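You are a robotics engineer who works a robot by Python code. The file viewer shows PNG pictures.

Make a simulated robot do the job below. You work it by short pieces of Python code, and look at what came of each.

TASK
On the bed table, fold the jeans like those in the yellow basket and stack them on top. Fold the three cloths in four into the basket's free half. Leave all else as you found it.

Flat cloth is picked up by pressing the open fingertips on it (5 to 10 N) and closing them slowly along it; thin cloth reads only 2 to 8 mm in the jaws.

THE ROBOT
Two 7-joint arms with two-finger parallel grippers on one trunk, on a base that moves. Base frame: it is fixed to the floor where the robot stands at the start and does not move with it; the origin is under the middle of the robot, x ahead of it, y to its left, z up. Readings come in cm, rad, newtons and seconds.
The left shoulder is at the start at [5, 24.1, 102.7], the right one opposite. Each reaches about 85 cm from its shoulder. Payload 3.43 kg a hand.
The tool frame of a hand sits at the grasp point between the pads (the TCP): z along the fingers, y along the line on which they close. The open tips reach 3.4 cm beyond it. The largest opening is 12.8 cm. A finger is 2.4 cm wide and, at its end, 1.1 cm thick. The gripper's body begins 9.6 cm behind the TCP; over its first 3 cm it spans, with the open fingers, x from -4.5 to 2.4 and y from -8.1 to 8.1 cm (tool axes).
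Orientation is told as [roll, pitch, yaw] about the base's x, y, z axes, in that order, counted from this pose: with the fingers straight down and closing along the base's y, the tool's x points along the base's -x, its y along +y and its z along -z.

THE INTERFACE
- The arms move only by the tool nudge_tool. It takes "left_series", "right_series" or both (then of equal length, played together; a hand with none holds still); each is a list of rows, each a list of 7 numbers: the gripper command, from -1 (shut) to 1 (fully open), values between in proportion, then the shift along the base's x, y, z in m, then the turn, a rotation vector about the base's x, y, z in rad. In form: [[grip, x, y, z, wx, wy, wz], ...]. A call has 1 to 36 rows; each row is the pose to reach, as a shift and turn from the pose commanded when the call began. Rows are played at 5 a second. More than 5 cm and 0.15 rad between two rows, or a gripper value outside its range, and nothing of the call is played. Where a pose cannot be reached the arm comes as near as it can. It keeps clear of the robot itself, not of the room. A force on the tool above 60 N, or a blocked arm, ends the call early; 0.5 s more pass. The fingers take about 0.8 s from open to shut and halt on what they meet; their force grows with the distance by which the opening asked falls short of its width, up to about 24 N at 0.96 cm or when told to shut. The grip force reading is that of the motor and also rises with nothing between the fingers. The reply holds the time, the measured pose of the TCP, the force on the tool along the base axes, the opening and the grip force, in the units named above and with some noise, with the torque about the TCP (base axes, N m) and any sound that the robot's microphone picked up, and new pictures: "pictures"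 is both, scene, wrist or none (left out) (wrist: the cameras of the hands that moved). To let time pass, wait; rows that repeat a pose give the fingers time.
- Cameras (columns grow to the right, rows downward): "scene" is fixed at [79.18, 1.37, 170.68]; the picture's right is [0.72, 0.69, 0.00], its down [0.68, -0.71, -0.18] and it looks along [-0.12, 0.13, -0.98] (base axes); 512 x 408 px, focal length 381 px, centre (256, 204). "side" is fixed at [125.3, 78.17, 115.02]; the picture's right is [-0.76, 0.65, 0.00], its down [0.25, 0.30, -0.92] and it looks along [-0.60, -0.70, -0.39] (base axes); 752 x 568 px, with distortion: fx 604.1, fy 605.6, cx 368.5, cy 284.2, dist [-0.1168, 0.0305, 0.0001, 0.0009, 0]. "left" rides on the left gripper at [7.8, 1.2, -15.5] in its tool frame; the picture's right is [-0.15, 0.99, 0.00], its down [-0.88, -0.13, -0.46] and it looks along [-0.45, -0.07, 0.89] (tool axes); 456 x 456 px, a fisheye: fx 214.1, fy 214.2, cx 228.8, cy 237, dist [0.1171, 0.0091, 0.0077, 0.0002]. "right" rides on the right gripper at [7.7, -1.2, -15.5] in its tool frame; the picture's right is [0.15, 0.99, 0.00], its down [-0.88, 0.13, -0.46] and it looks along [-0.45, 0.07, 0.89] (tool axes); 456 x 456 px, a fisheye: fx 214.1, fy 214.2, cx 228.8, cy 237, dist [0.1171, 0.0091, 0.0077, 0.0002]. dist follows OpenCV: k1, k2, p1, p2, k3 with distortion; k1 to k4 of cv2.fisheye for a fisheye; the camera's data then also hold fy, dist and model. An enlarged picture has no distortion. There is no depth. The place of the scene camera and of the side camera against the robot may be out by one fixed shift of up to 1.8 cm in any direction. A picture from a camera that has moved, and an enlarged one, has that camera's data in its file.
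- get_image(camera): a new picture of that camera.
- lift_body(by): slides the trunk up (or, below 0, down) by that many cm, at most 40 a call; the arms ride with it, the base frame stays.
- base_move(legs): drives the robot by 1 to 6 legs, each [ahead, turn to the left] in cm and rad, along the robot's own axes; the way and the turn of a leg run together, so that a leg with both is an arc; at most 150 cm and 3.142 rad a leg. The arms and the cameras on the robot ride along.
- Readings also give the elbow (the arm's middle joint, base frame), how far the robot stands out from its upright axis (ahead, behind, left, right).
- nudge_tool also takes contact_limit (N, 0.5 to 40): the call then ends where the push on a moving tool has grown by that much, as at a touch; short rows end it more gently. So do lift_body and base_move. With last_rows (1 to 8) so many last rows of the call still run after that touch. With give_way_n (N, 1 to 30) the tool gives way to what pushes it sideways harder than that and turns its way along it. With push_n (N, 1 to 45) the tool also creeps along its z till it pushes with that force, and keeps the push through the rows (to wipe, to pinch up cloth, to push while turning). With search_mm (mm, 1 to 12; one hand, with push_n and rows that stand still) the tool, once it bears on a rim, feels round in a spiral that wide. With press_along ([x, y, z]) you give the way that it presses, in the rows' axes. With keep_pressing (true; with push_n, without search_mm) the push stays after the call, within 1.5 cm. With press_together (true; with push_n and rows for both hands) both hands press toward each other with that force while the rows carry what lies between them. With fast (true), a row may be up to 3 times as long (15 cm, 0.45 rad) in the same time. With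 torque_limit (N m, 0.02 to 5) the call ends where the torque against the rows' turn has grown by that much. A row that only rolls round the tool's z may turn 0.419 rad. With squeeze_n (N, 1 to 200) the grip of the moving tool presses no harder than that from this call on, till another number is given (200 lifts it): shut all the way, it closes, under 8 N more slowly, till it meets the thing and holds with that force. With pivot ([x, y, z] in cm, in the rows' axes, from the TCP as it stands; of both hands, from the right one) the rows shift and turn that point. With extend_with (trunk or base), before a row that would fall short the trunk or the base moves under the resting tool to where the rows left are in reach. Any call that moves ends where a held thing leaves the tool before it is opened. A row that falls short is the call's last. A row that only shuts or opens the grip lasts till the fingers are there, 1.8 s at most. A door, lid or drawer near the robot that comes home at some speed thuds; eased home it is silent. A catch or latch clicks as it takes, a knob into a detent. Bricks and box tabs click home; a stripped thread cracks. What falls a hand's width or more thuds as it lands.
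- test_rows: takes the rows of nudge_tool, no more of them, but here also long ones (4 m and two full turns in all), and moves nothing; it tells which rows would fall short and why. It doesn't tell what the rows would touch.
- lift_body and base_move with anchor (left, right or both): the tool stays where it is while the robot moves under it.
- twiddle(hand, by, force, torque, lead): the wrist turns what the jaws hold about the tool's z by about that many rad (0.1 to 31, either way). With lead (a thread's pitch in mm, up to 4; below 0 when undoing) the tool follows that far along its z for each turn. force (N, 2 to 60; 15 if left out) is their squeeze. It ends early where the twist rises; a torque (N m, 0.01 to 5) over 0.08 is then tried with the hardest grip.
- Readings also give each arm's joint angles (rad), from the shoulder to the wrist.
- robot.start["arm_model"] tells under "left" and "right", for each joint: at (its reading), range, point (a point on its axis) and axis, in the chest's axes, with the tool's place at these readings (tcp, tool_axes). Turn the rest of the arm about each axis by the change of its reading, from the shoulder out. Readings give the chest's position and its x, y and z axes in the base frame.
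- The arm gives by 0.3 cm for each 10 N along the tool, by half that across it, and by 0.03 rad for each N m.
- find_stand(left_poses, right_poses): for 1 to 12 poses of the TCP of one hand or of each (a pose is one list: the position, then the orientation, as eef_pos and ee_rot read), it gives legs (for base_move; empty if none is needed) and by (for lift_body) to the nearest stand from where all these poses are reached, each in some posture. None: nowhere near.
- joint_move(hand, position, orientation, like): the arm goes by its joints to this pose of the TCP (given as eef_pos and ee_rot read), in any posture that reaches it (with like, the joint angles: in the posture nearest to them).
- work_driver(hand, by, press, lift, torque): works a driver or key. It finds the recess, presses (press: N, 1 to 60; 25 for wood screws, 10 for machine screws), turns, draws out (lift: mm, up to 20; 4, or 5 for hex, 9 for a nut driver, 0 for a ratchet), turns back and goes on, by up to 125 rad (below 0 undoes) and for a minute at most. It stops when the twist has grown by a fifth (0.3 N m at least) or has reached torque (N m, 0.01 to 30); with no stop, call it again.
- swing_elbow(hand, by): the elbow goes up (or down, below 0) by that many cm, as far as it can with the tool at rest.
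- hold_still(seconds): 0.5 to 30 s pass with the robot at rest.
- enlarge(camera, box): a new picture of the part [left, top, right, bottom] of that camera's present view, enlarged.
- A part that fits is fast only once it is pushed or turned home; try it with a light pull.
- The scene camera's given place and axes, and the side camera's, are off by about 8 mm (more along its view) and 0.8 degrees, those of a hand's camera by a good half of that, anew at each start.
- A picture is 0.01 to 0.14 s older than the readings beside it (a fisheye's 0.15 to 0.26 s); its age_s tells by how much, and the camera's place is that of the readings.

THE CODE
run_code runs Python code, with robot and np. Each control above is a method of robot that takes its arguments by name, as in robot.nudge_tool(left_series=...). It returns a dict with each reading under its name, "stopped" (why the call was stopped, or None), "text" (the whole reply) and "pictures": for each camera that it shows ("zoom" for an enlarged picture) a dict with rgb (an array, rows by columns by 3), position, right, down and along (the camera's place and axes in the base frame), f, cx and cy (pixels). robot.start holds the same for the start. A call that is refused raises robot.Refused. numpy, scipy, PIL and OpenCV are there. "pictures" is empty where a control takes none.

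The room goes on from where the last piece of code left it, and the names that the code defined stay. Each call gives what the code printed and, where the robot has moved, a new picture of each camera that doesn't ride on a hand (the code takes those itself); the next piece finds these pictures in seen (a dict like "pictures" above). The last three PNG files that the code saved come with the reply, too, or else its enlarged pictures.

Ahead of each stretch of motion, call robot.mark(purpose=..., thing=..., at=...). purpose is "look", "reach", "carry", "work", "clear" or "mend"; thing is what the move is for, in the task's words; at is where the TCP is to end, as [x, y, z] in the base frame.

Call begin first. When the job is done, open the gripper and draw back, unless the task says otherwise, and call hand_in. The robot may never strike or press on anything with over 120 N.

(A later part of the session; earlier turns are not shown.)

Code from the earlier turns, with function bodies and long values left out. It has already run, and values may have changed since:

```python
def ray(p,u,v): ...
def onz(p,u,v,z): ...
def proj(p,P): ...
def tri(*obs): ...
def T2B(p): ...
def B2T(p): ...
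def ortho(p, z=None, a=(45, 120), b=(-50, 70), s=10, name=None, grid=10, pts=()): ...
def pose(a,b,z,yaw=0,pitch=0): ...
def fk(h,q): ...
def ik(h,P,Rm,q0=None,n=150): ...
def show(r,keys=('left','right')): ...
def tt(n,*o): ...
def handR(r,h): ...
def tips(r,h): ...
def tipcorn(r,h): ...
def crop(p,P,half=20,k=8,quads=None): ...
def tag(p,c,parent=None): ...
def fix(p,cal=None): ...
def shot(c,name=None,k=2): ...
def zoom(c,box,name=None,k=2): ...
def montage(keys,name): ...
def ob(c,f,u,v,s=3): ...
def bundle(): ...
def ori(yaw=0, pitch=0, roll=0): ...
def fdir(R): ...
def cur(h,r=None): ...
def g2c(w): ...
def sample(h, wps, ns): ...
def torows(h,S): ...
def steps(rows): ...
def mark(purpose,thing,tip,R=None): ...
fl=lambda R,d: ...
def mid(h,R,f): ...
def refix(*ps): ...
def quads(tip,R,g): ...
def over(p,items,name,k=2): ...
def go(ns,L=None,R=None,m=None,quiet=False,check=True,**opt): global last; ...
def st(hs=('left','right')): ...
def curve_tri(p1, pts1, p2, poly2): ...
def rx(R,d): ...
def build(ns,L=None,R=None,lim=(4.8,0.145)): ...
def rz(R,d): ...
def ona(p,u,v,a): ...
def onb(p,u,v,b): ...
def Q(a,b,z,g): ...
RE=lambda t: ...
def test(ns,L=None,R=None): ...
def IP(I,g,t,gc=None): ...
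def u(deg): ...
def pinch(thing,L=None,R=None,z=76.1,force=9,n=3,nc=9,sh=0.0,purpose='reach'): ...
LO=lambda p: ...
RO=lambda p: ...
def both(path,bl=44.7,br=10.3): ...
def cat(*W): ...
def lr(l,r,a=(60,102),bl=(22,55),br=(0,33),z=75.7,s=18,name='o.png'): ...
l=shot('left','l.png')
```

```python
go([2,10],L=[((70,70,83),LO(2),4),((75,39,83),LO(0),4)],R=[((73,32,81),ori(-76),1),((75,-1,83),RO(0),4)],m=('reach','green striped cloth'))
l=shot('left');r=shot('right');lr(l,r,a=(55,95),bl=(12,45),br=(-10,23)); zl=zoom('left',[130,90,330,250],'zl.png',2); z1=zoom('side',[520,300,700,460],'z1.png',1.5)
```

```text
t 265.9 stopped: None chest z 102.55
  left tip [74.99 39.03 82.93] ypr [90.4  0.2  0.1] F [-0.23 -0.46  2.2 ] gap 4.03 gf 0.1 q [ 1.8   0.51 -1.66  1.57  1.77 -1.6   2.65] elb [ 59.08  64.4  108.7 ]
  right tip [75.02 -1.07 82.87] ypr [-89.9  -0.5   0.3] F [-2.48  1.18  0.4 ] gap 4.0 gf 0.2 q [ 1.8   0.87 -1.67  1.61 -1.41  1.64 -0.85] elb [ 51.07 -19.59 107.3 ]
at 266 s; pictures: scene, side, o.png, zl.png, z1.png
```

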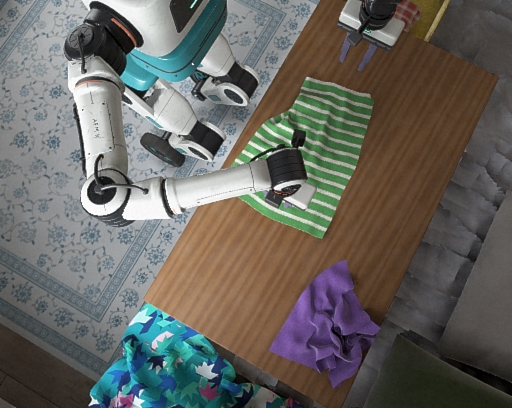

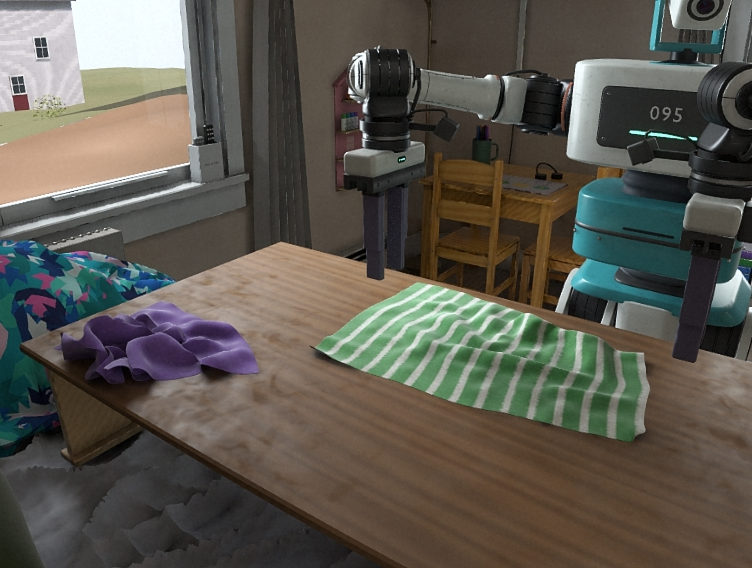

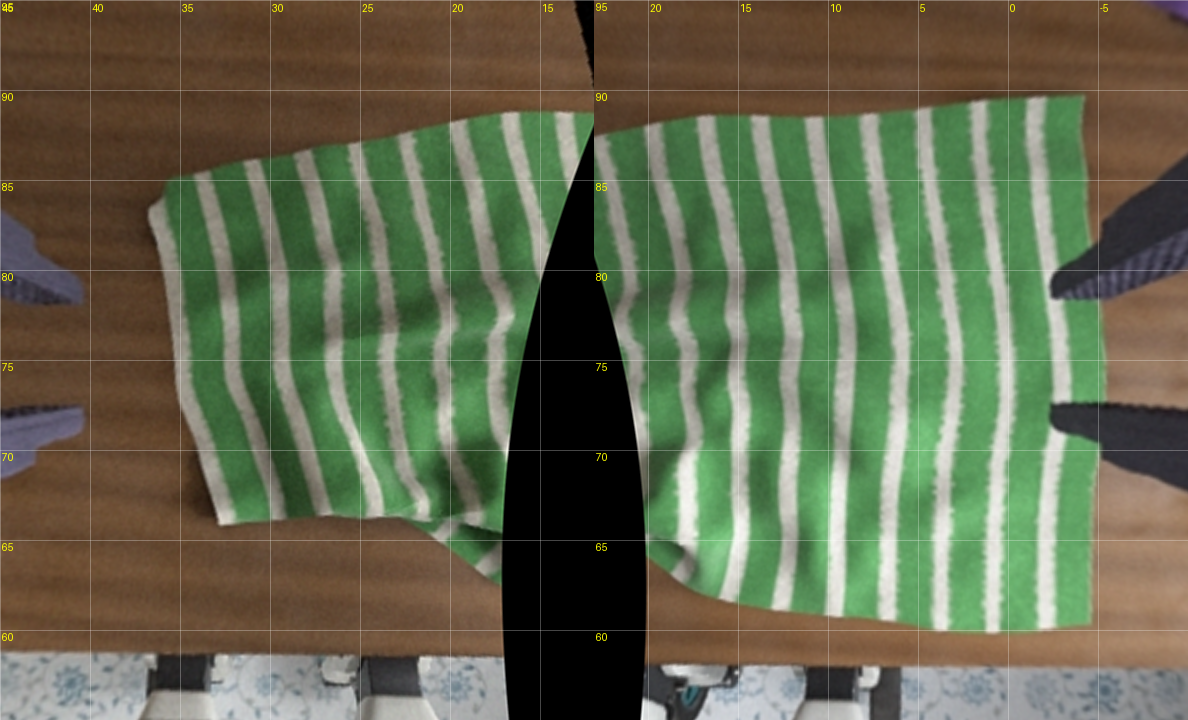

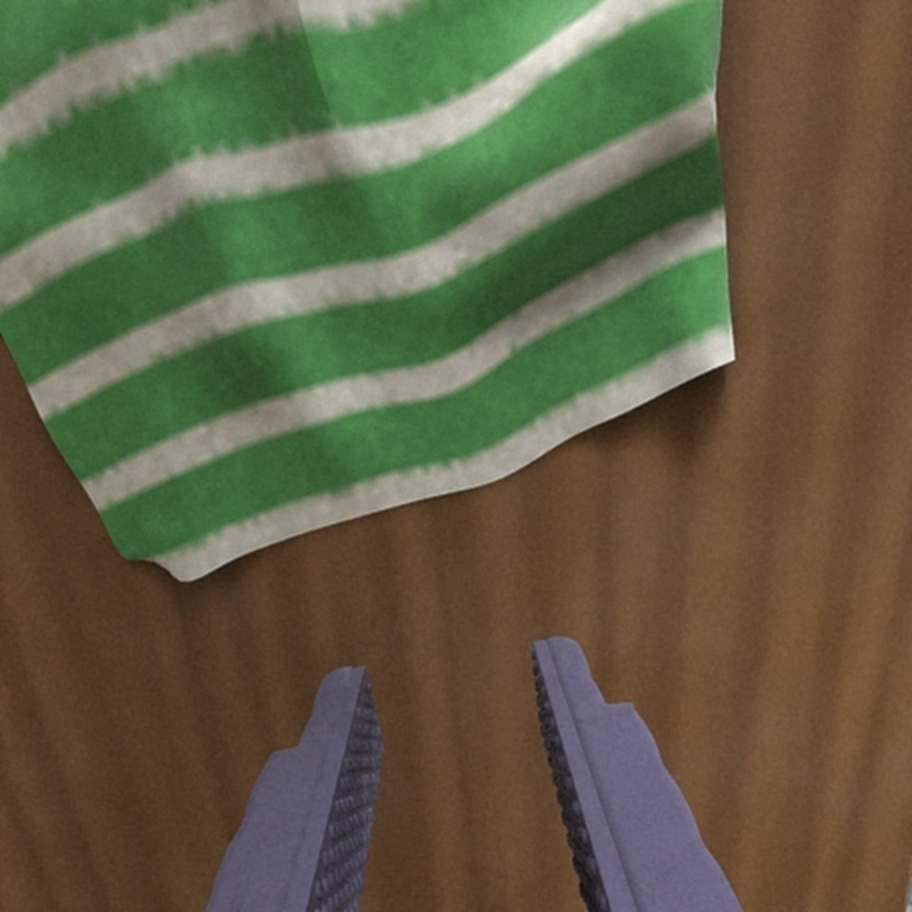

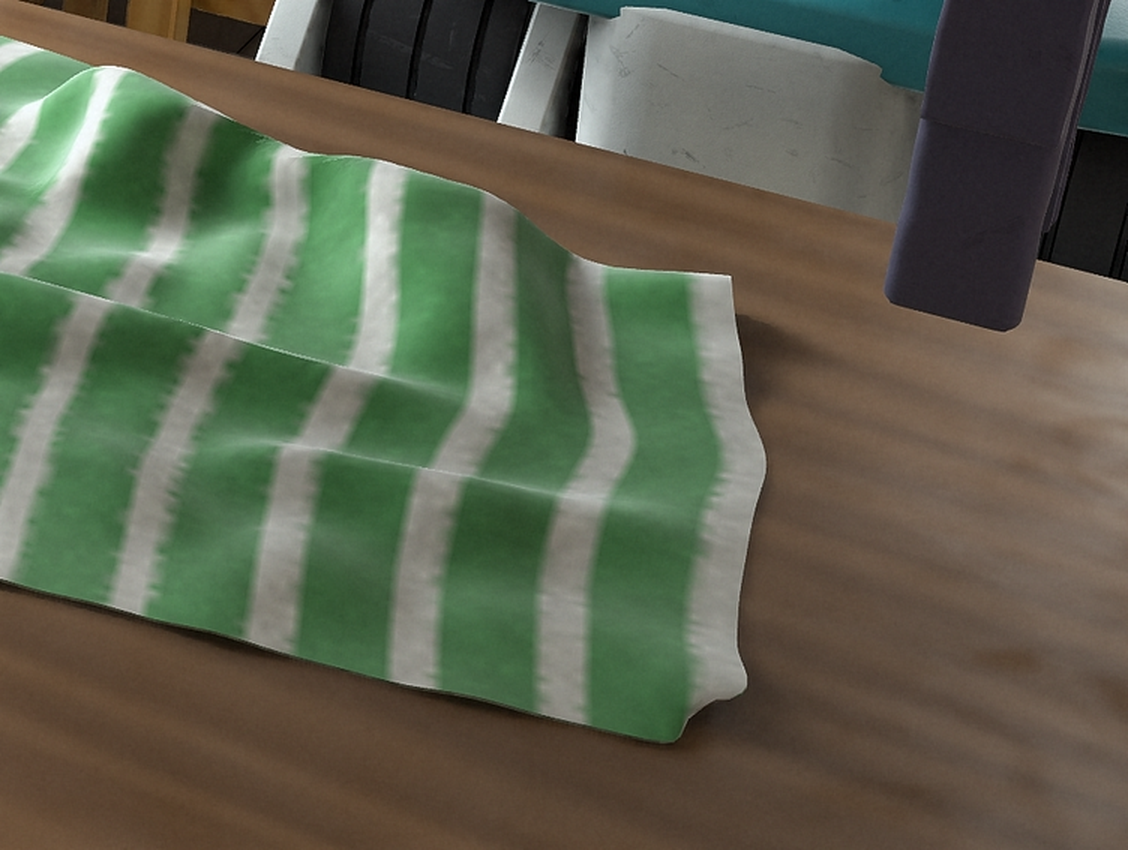

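```python
go([4],L=[((82.5,34.2,79),ori(99),4)],R=[((86.2,-2.5,79),ori(-86.5),4)],m=('reach','green striped cloth'),quiet=True)
pinch('green striped cloth',L=(82.5,34.2,ori(99),4.0,u(0)),R=(86.2,-2.5,ori(-86.5),4.0,u(0)),z=75.8,n=2,nc=8)
l=shot('left');r=shot('right');lr(l,r,a=(60,95),bl=(12,45),br=(-10,23))
```

```text
t 282.1 stopped: None chest z 102.68
  left tip [82.56 34.13 75.71] ypr [99.1 -0.2 -0.5] F [ 0.21 -0.37  9.7 ] gap 0.67 gf 3.1 q [ 1.64  0.24 -1.7   1.12  1.67 -1.5   2.63] elb [ 62.2   56.32 104.5 ]
  right tip [86.22 -2.47 75.73] ypr [-86.6  -0.    0.5] F [-1.47 -0.85  8.1 ] gap 0.67 gf 4.3 q [ 1.62  0.56 -1.69  0.97 -1.49  1.52 -1.24] elb [ 57.58 -11.91 103.9 ]
at 282 s; pictures: scene, side, o.png
```

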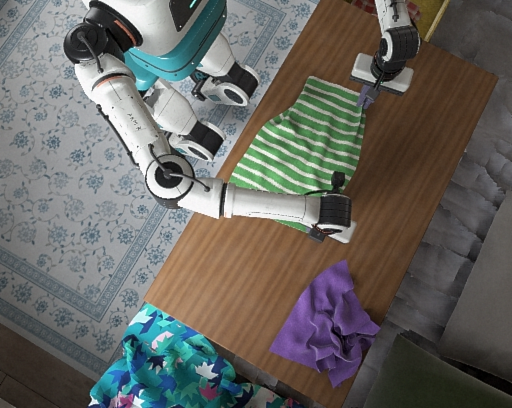

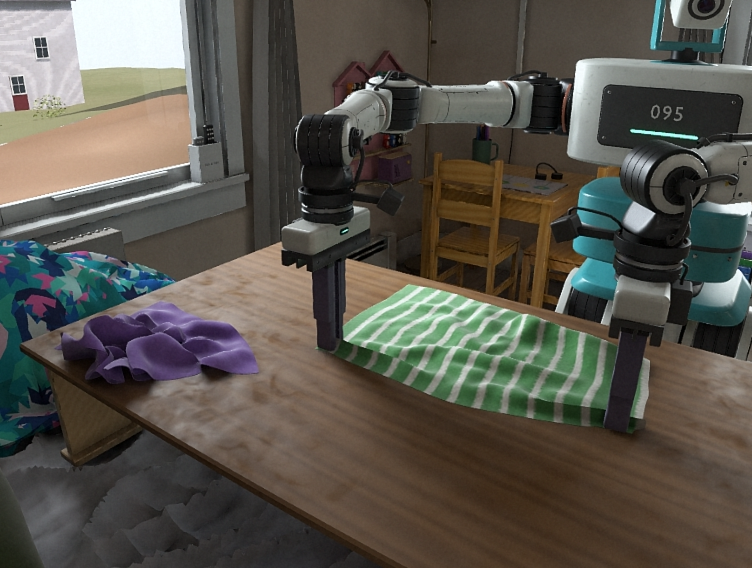

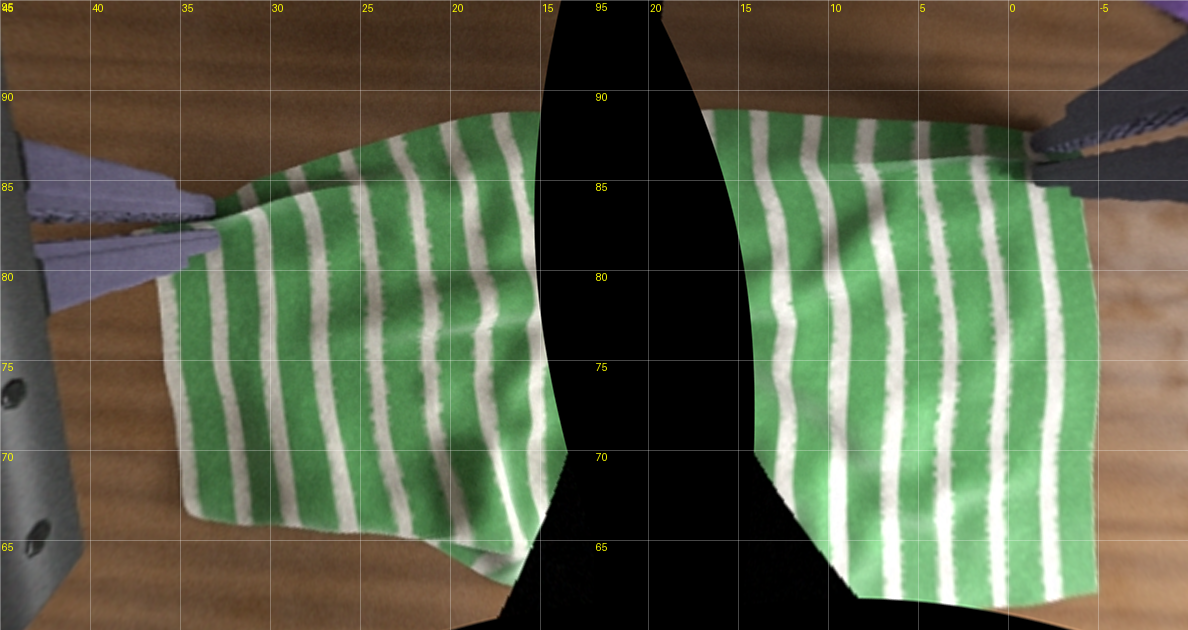

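```python
go([2,2,4,7],L=[((82.56,34.13,76.1),ori(99),0),((82.4,34.8,79),ori(98),0),((79,39.5,89),fl(ori(93),6),0),((63.5,46,104.5),LO(15),0)],
 R=[((86.22,-2.47,76.1),ori(-86.5),0),((85.5,-2,79),ori(-87),0),((80,2.4,89),fl(ori(-89),6),0),((63.5,8.8,104.5),RO(15),0)],m=('work','green striped cloth'))
q=shot('side','d.png'); l=shot('left','l.png'); r=shot('right','r.png')
```

```text
t 283.4 stopped: stopped in row 5 (right hand): the held thing left the tool; the commanded pose is now the measured one chest z 102.67
  left tip [82.26 35.09 79.11] ypr [97.8  0.1  0.1] F [0.56 0.16 0.1 ] gap 0.2 gf 23.9 q [ 1.69  0.27 -1.66  1.14  1.7  -1.57  2.6 ] elb [ 61.89  57.13 106.  ]
  right tip [85.28 -1.81 79.01] ypr [-87.1  -0.2   0.1] F [-0.08 -0.29 -1.9 ] gap 0.2 gf 23.8 q [ 1.68  0.58 -1.67  1.03 -1.47  1.58 -1.19] elb [ 57.08 -12.6  105.4 ]
  > stopped in row 5 (right hand): the held thing left the tool; the commanded pose is now the measured one
at 284 s; pictures: scene, side, d.png, l.png, r.png
```

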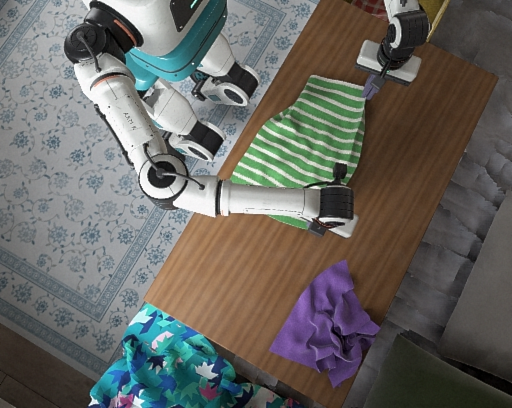

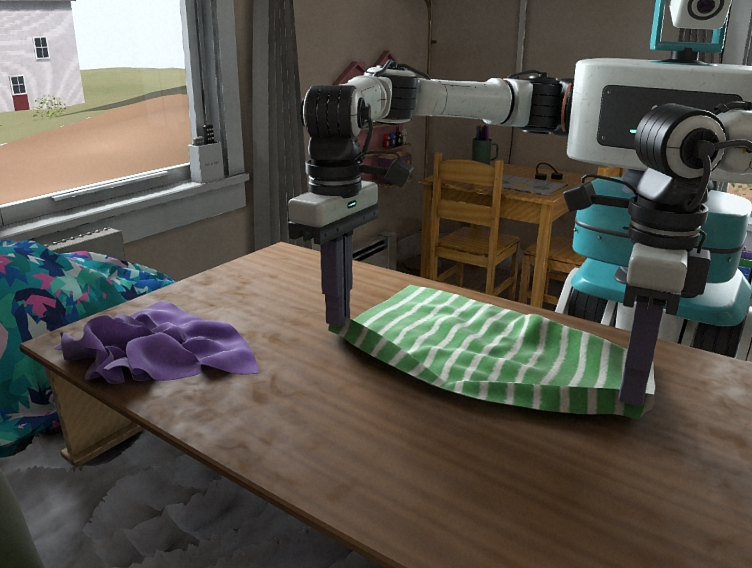

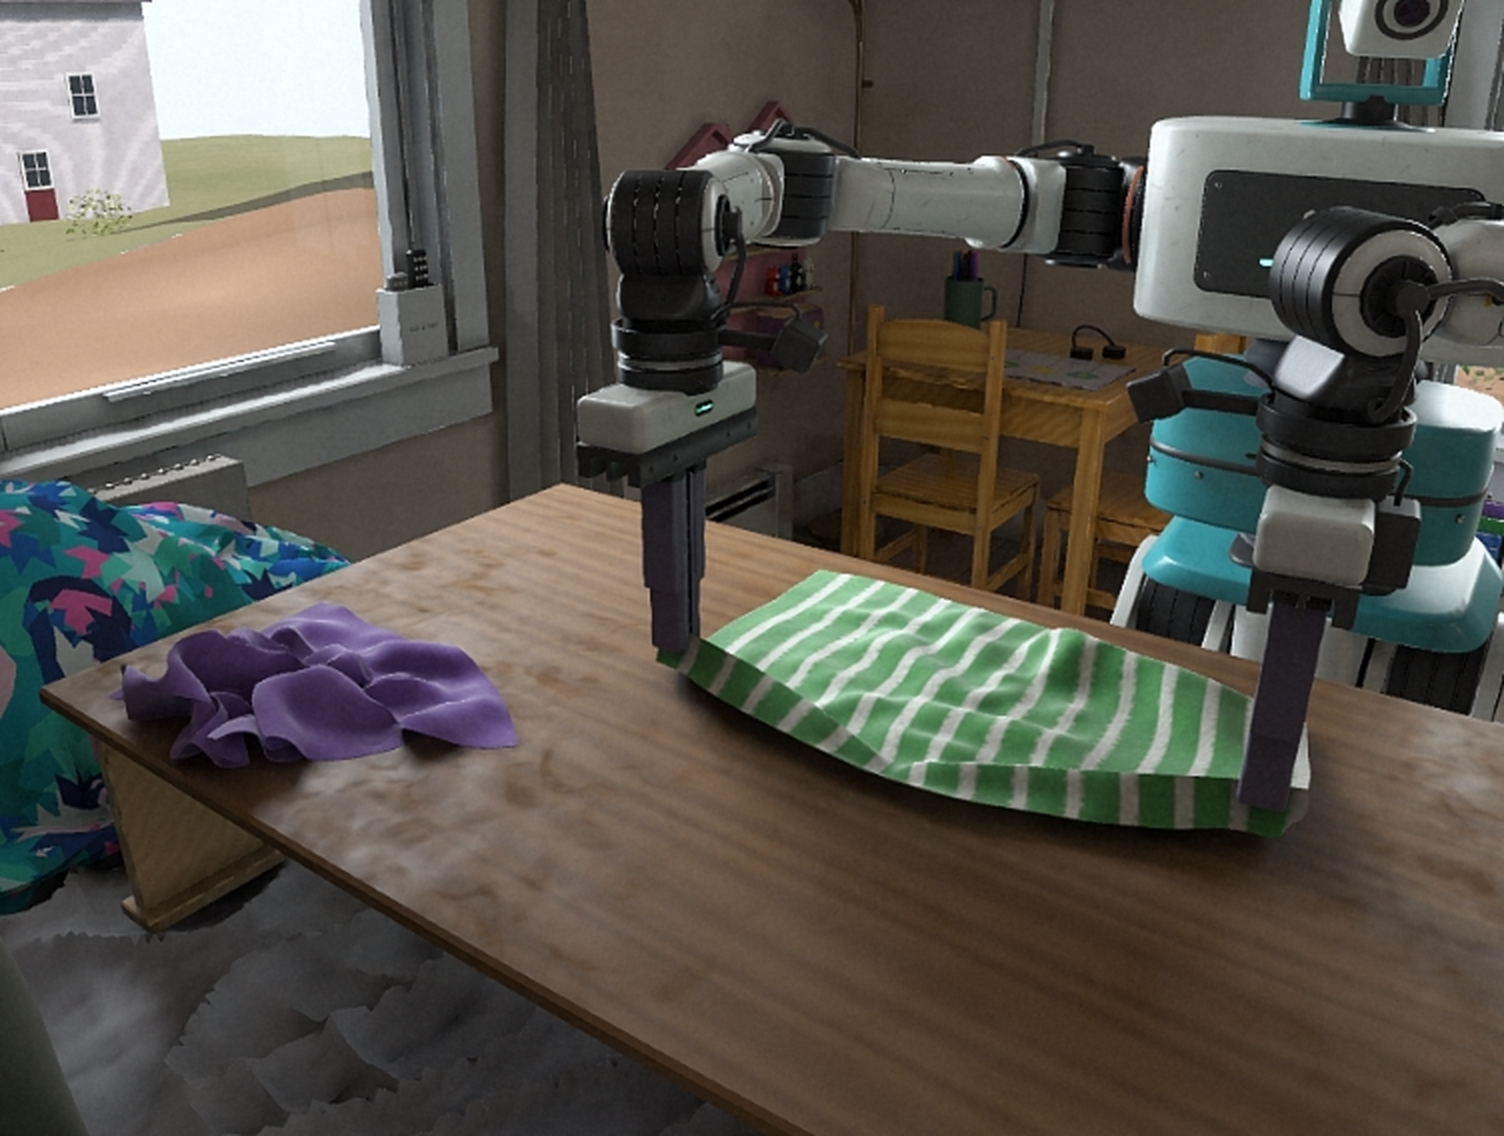

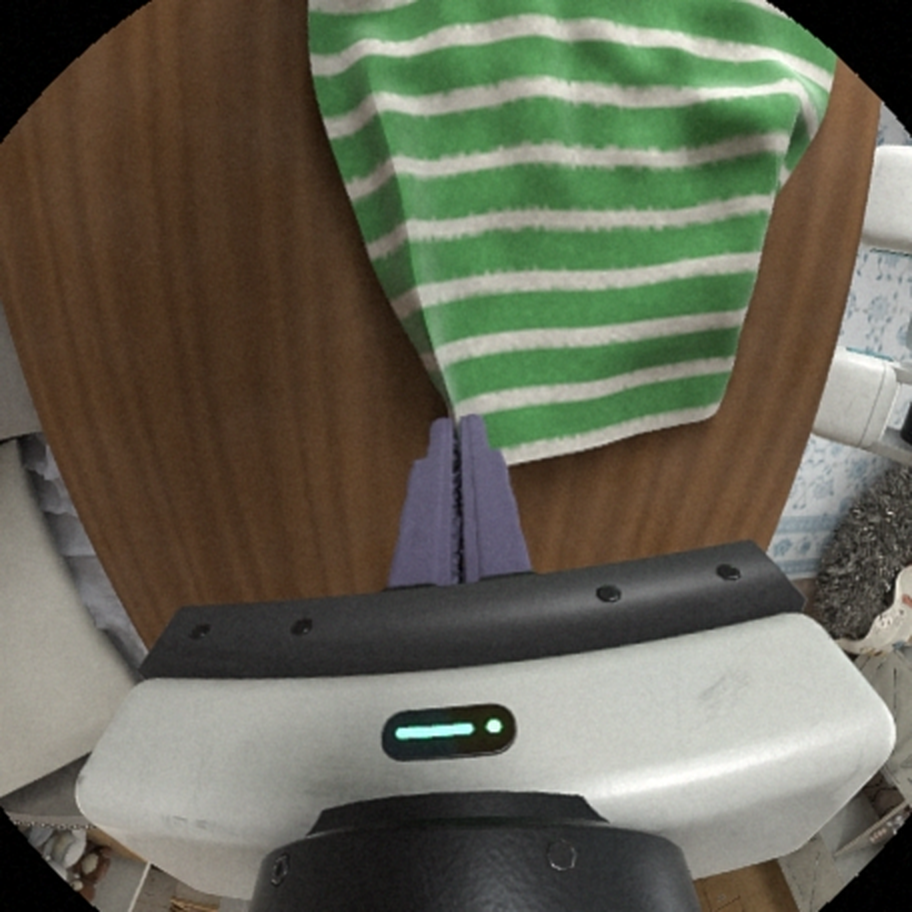

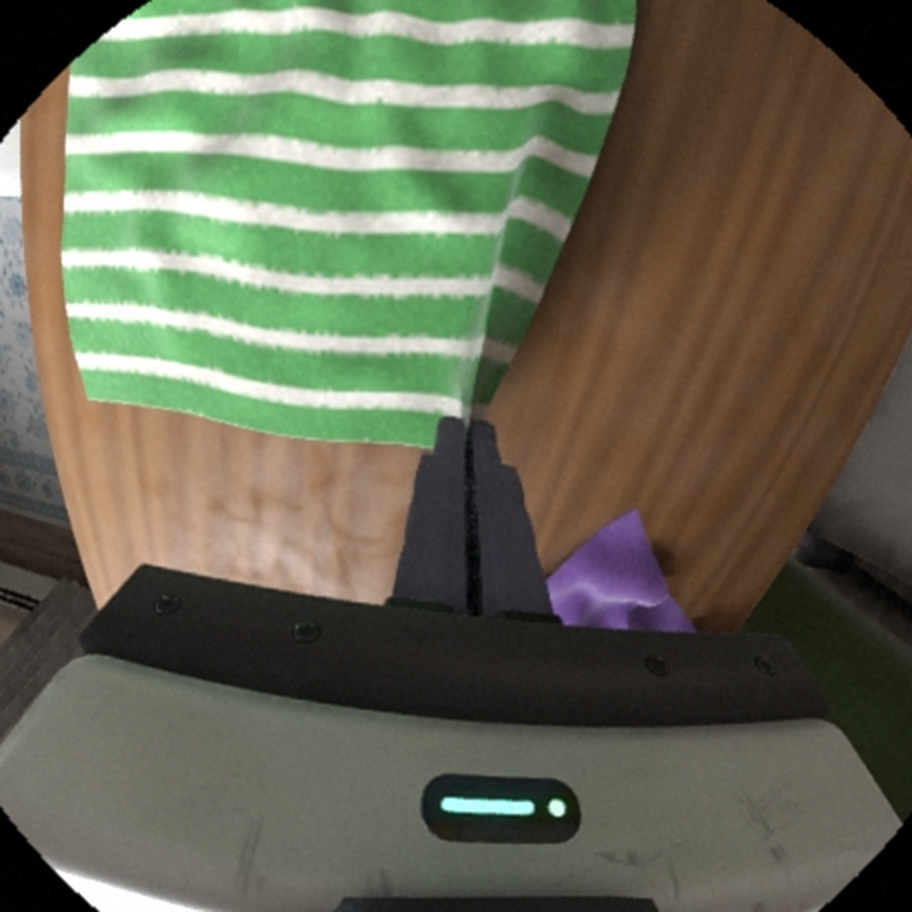

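```python
go([4,7],L=[((79,39.8,89),fl(ori(93),6),0),((63.5,46.3,104.5),LO(15),0)],R=[((80,2.3,89),fl(ori(-89),6),0),((63.5,8.6,104.5),RO(15),0)],m=('work','green striped cloth'))
q=shot('side','d.png'); l=shot('left','l.png'); r=shot('right','r.png')
```

```text
t 286.3 stopped: None chest z 102.61
  left tip [ 63.48  46.29 104.5 ] ypr [ 89.9  -0.1 -15.1] F [ 1.64 -0.85  1.1 ] gap 0.2 gf 23.7 q [ 2.52  0.82 -1.71  1.94  2.14 -1.75  2.73] elb [ 45.22  72.57 120.8 ]
  right tip [ 63.5    8.63 104.48] ypr [-90.    0.1  14.9] F [-0.66  1.01 -0.1 ] gap 0.2 gf 23.7 q [ 2.36  0.78 -1.53  1.91 -1.06  1.82 -0.39] elb [ 46.6  -17.35 119.4 ]
at 288 s; pictures: scene, side, d.png, l.png, r.png
```

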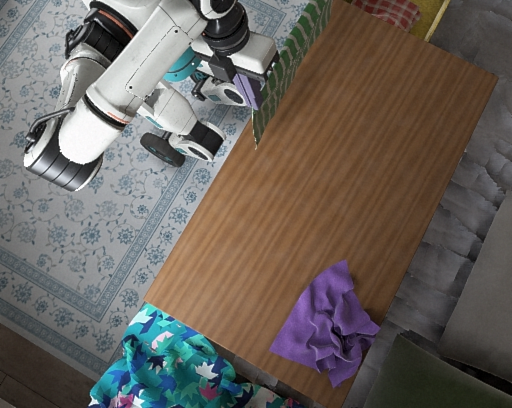

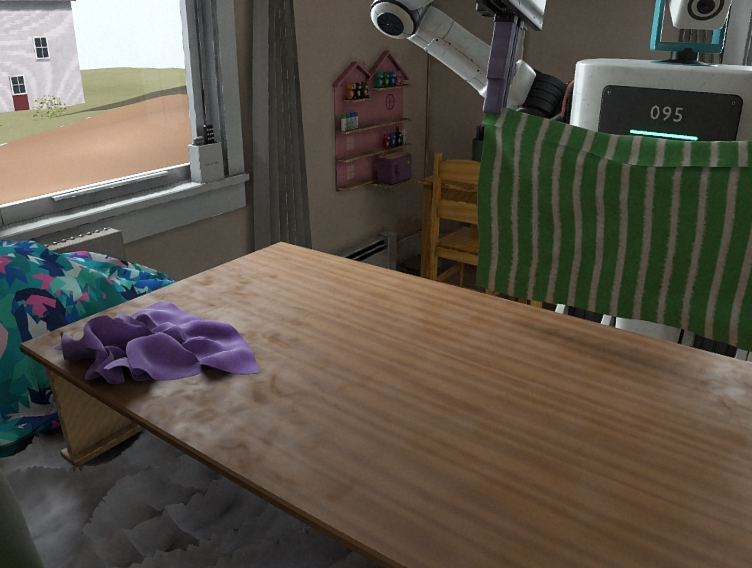

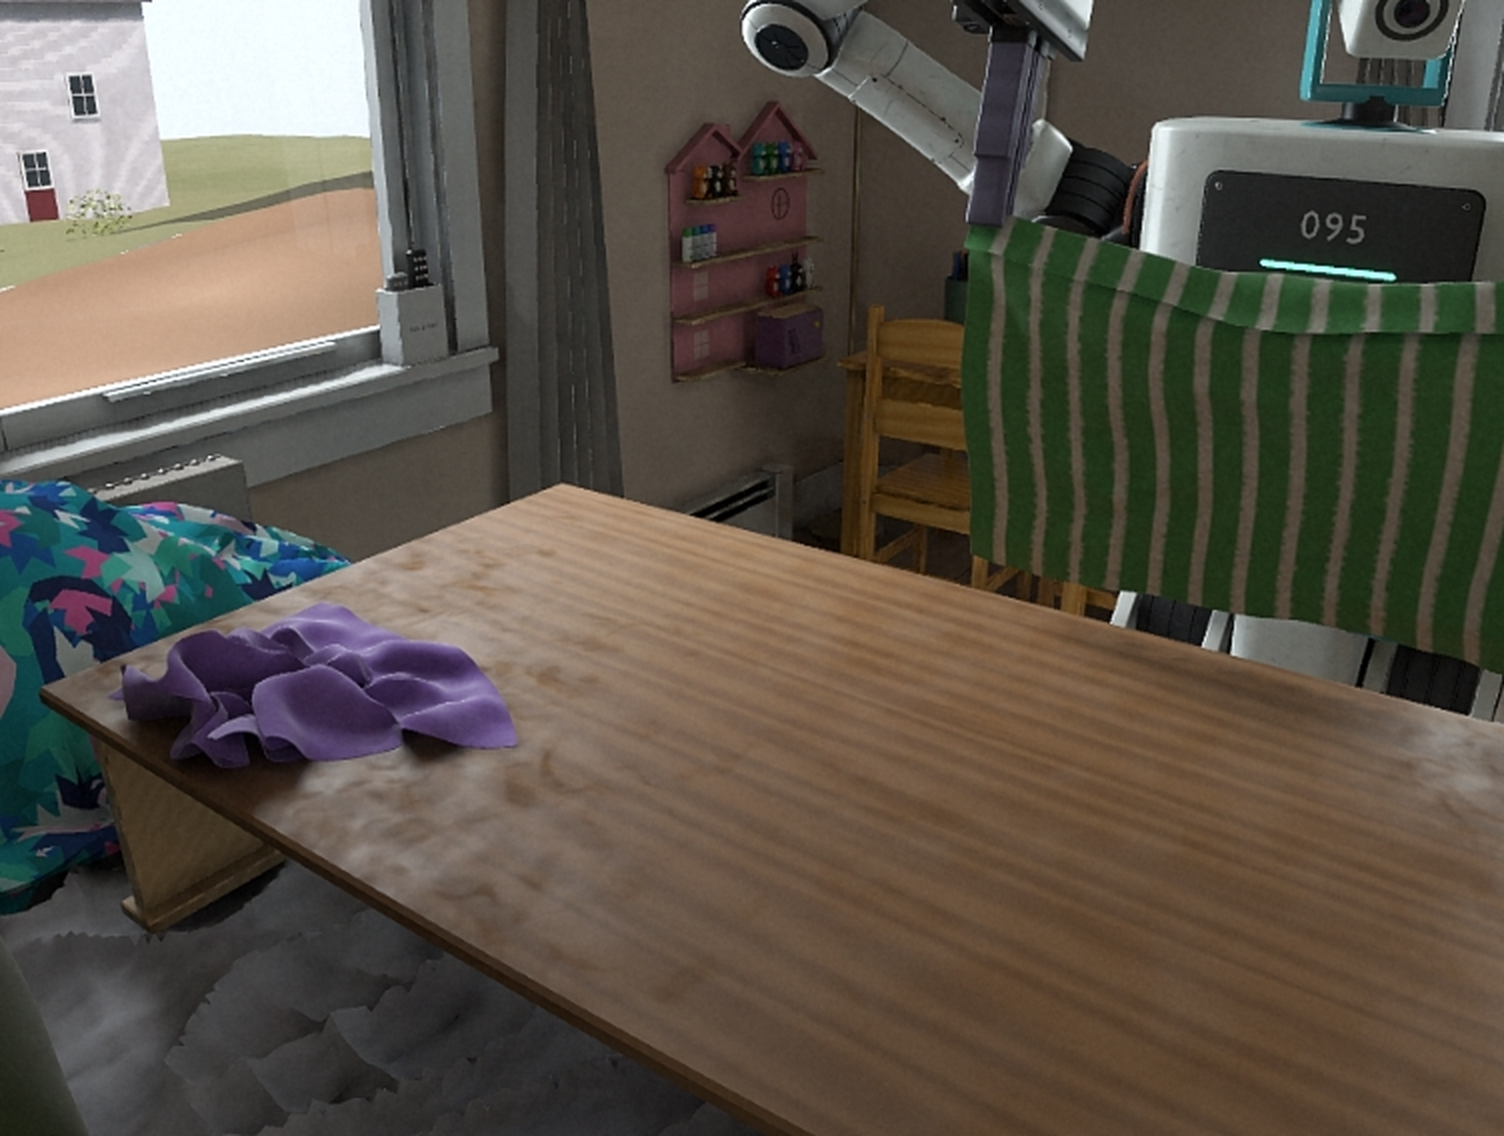

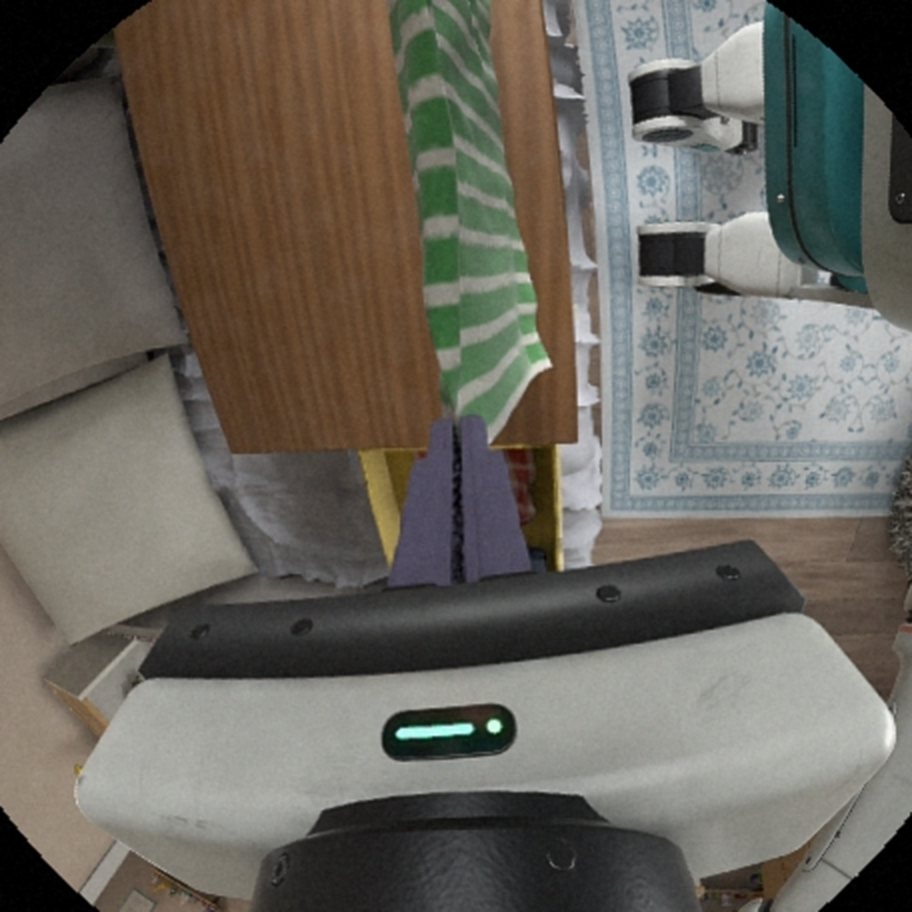

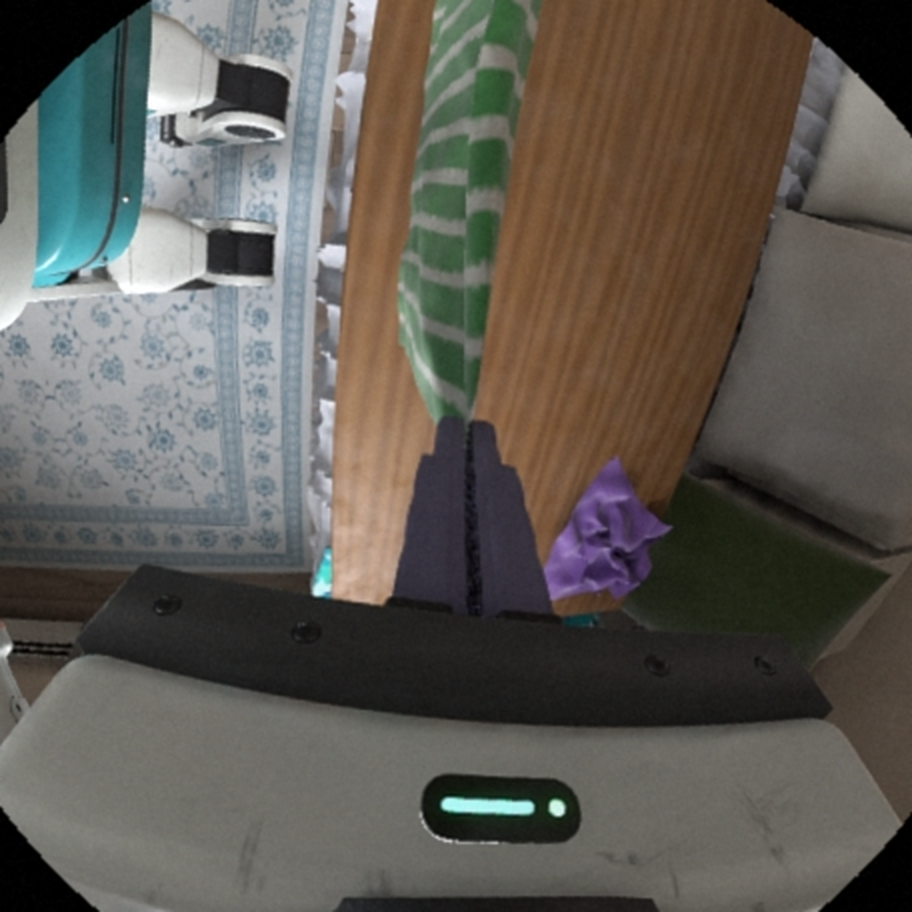

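```python
go([3,5,5,2],**both([(67.3,99.5,10,0),(78,89,3,0),(88.2,80,0,0),(88.2,77.3,0,0)],46.35,8.55),m=('work','green striped cloth'),quiet=True)
go([3,2],**both([(88.2,77.4,0,4),(88,81.5,0,4)],46.35,8.55),m=('clear','green striped cloth'),quiet=True)
go([3],L=[((79.5,45,81),LO(0),4)],R=[((79.5,10,81),RO(0),4)],m=('reach','green striped cloth'))
z1=zoom('side',[350,280,752,530],'z1.png',2);l=shot('left');r=shot('right');lr(l,r,a=(58,100))
```

```text
t 295.8 stopped: None chest z 102.68
  left tip [79.5  45.03 81.01] ypr [90.1  0.1  0.1] F [ 0.19 -0.05  0.5 ] gap 4.03 gf 0.1 q [ 1.91  0.55 -1.93  1.43  1.89 -1.45  2.4 ] elb [ 57.84  65.56 111.2 ]
  right tip [79.4  10.06 81.05] ypr [-90.    0.2   0.1] F [-1.3  -2.14  1.3 ] gap 3.97 gf 0.0 q [ 1.8   0.51 -1.76  1.38 -1.36  1.53 -0.74] elb [ 57.6  -10.67 108.8 ]
at 296 s; pictures: scene, side, z1.png, o.png
```

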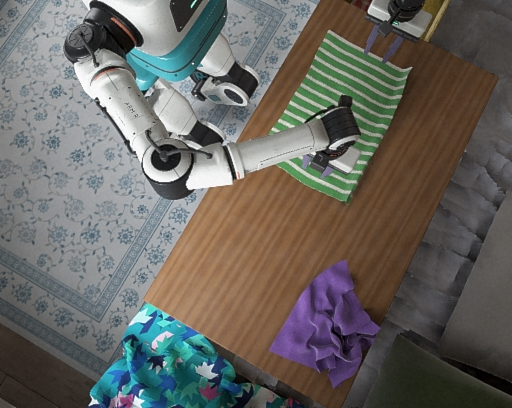

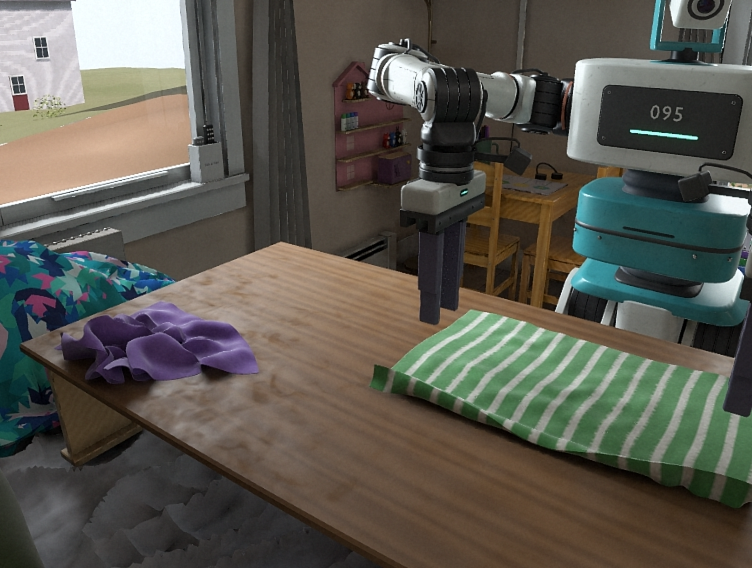

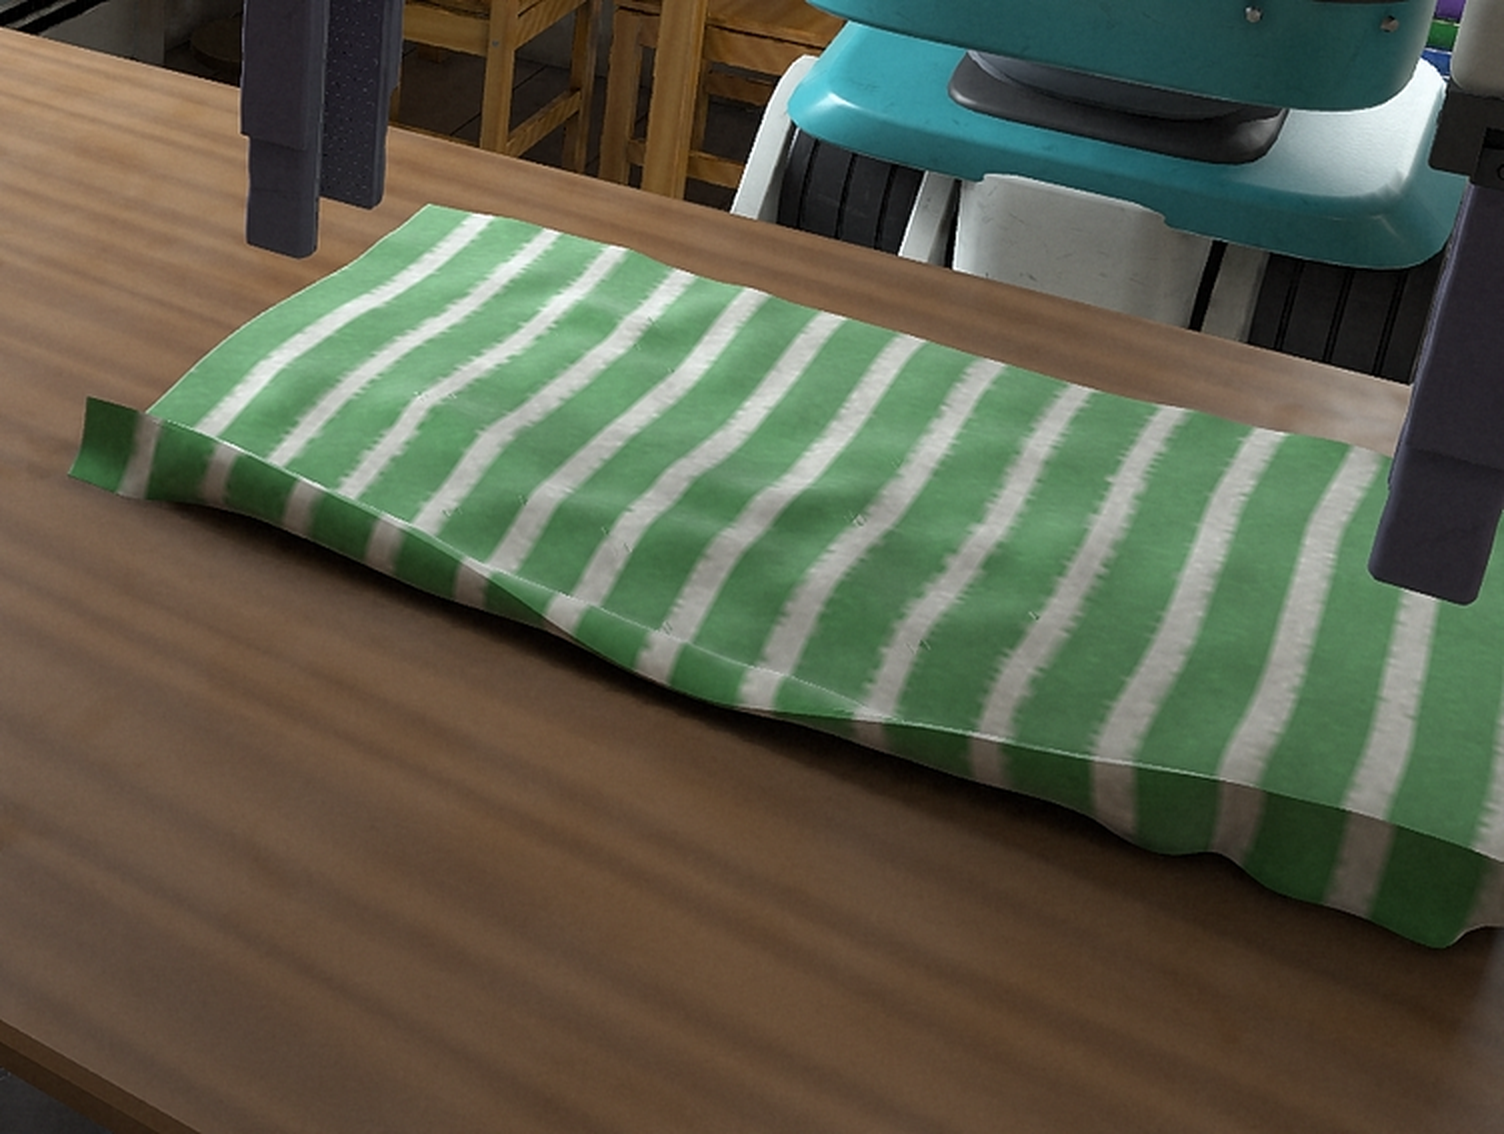

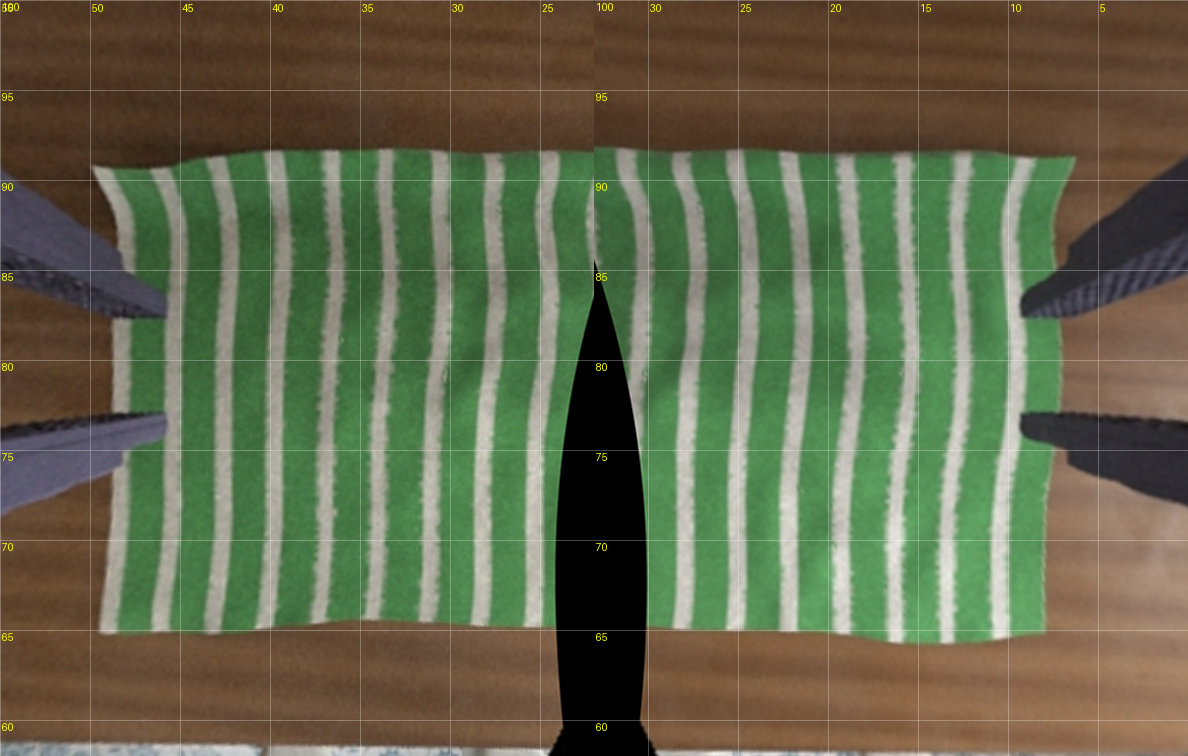

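```python
def pinch(thing,L=None,R=None,z=75.9,force=9,n=3,nc=8,hold=3,purpose='reach'):
    W={k:v for k,v in (('L',L),('R',R)) if v}
    go([n],**{k:[((v[0],v[1],z),v[2],v[3])] for k,v in W.items()},m=(purpose,thing),quiet=True)
    return go([3,nc,hold],**{k:[(None,None,None),(None,None,0),(None,None,0)] for k,v in W.items()},push_n=force,press_along=[0,0,-1])
pinch('green striped cloth',L=(79.6,45.8,LO(0),4.0),R=(79.45,10.0,RO(0),4.0),z=75.8)
l=shot('left');r=shot('right');lr(l,r,a=(58,100))
```

```text
t 311.5 stopped: None chest z 102.63
  left tip [79.62 45.75 75.68] ypr [89.9 -0.3 -0.2] F [-0.26  0.17  9.1 ] gap 0.58 gf 2.6 q [ 1.83  0.56 -1.98  1.44  1.83 -1.33  2.39] elb [ 58.26  65.97 109.  ]
  right tip [79.56 10.06 75.69] ypr [-90.   -0.2   0.4] F [-1.03 -0.76  8.9 ] gap 0.2 gf 24.7 q [ 1.73  0.51 -1.81  1.39 -1.41  1.42 -0.74] elb [ 57.99 -10.78 106.5 ]
at 312 s; pictures: scene, side, o.png
```

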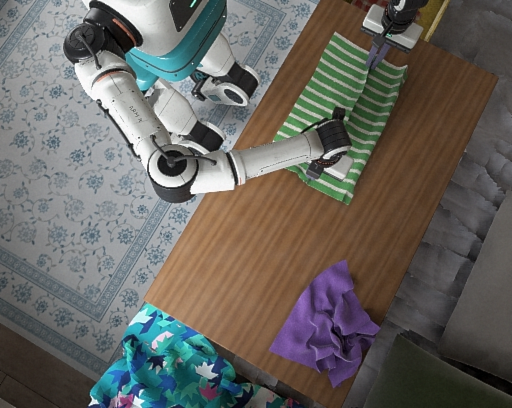

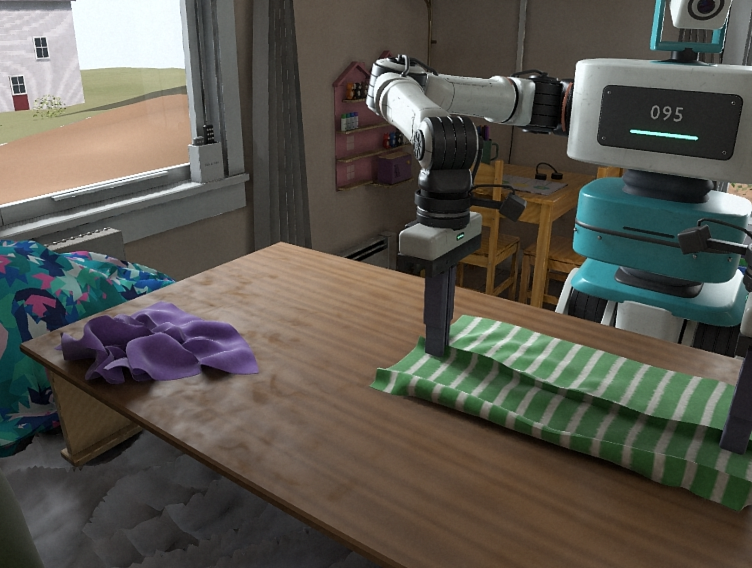

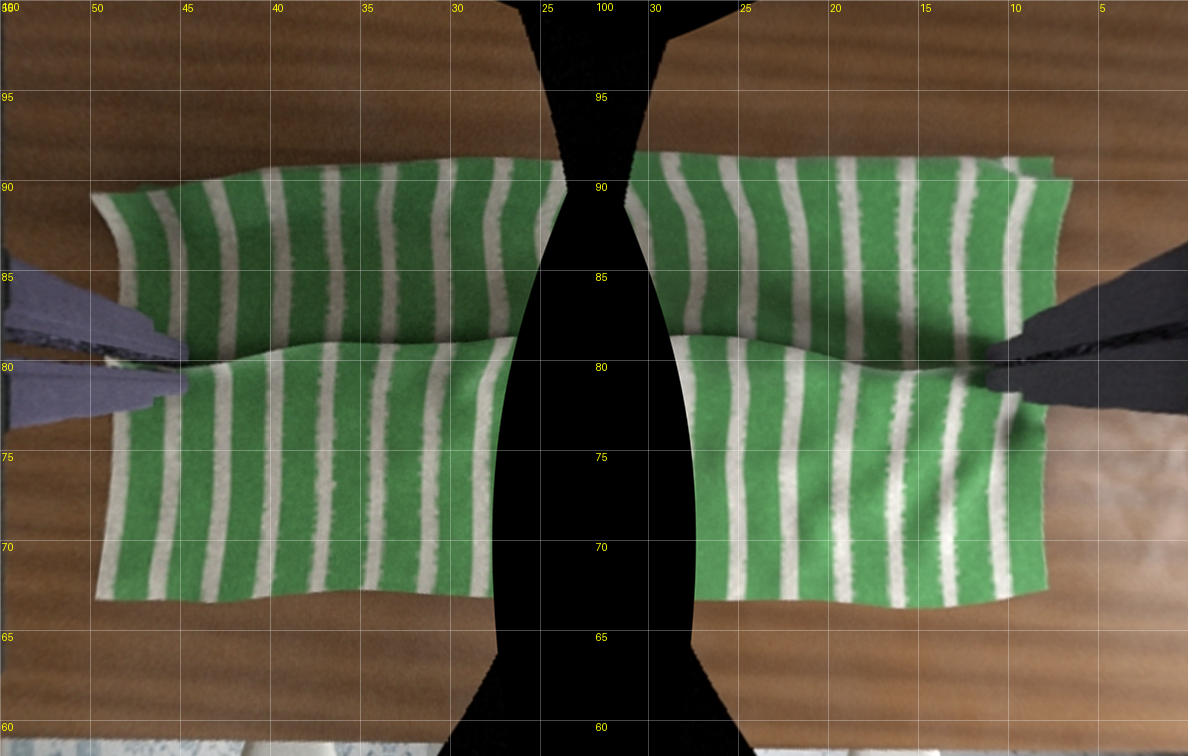

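```python
go([1],L=[(None,None,0)],m=('work','green striped cloth'))
go([3,5],L=[((79.8,45.9,81),LO(3),0),((82,46.1,92),LO(10),0)],R=[((79.8,9.9,81),RO(3),0),((82,9.7,92),RO(10),0)],m=('work','green striped cloth'))
z1=zoom('side',[350,170,752,500],'z1.png',2);l=shot('left','l.png');r=shot('right','r.png')
```

```text
t 311.8 stopped: None chest z 102.63
  left tip [79.62 45.75 75.68] ypr [89.9 -0.3 -0.2] F [-0.26  0.17  9.1 ] gap 0.58 gf 2.9 q [ 1.83  0.56 -1.98  1.44  1.83 -1.33  2.39] elb [ 58.26  65.97 109.  ]
t 313.9 stopped: None chest z 102.7
  left tip [81.93 46.08 91.59] ypr [89.8 -0.  -9.8] F [ 0.65 -0.28 -0.3 ] gap 0.2 gf 23.9 q [ 2.08  0.59 -1.86  1.43  1.86 -1.52  2.38] elb [ 55.53  66.6  115.4 ]
  right tip [81.89  9.67 91.51] ypr [-90.   -0.2   9.4] F [-2.78 -1.12 -1.  ] gap 0.2 gf 24.0 q [ 1.97  0.52 -1.69  1.37 -1.37  1.6  -0.75] elb [ 56.07 -10.99 113.2 ]
at 315 s; pictures: scene, side, z1.png, l.png, r.png
```

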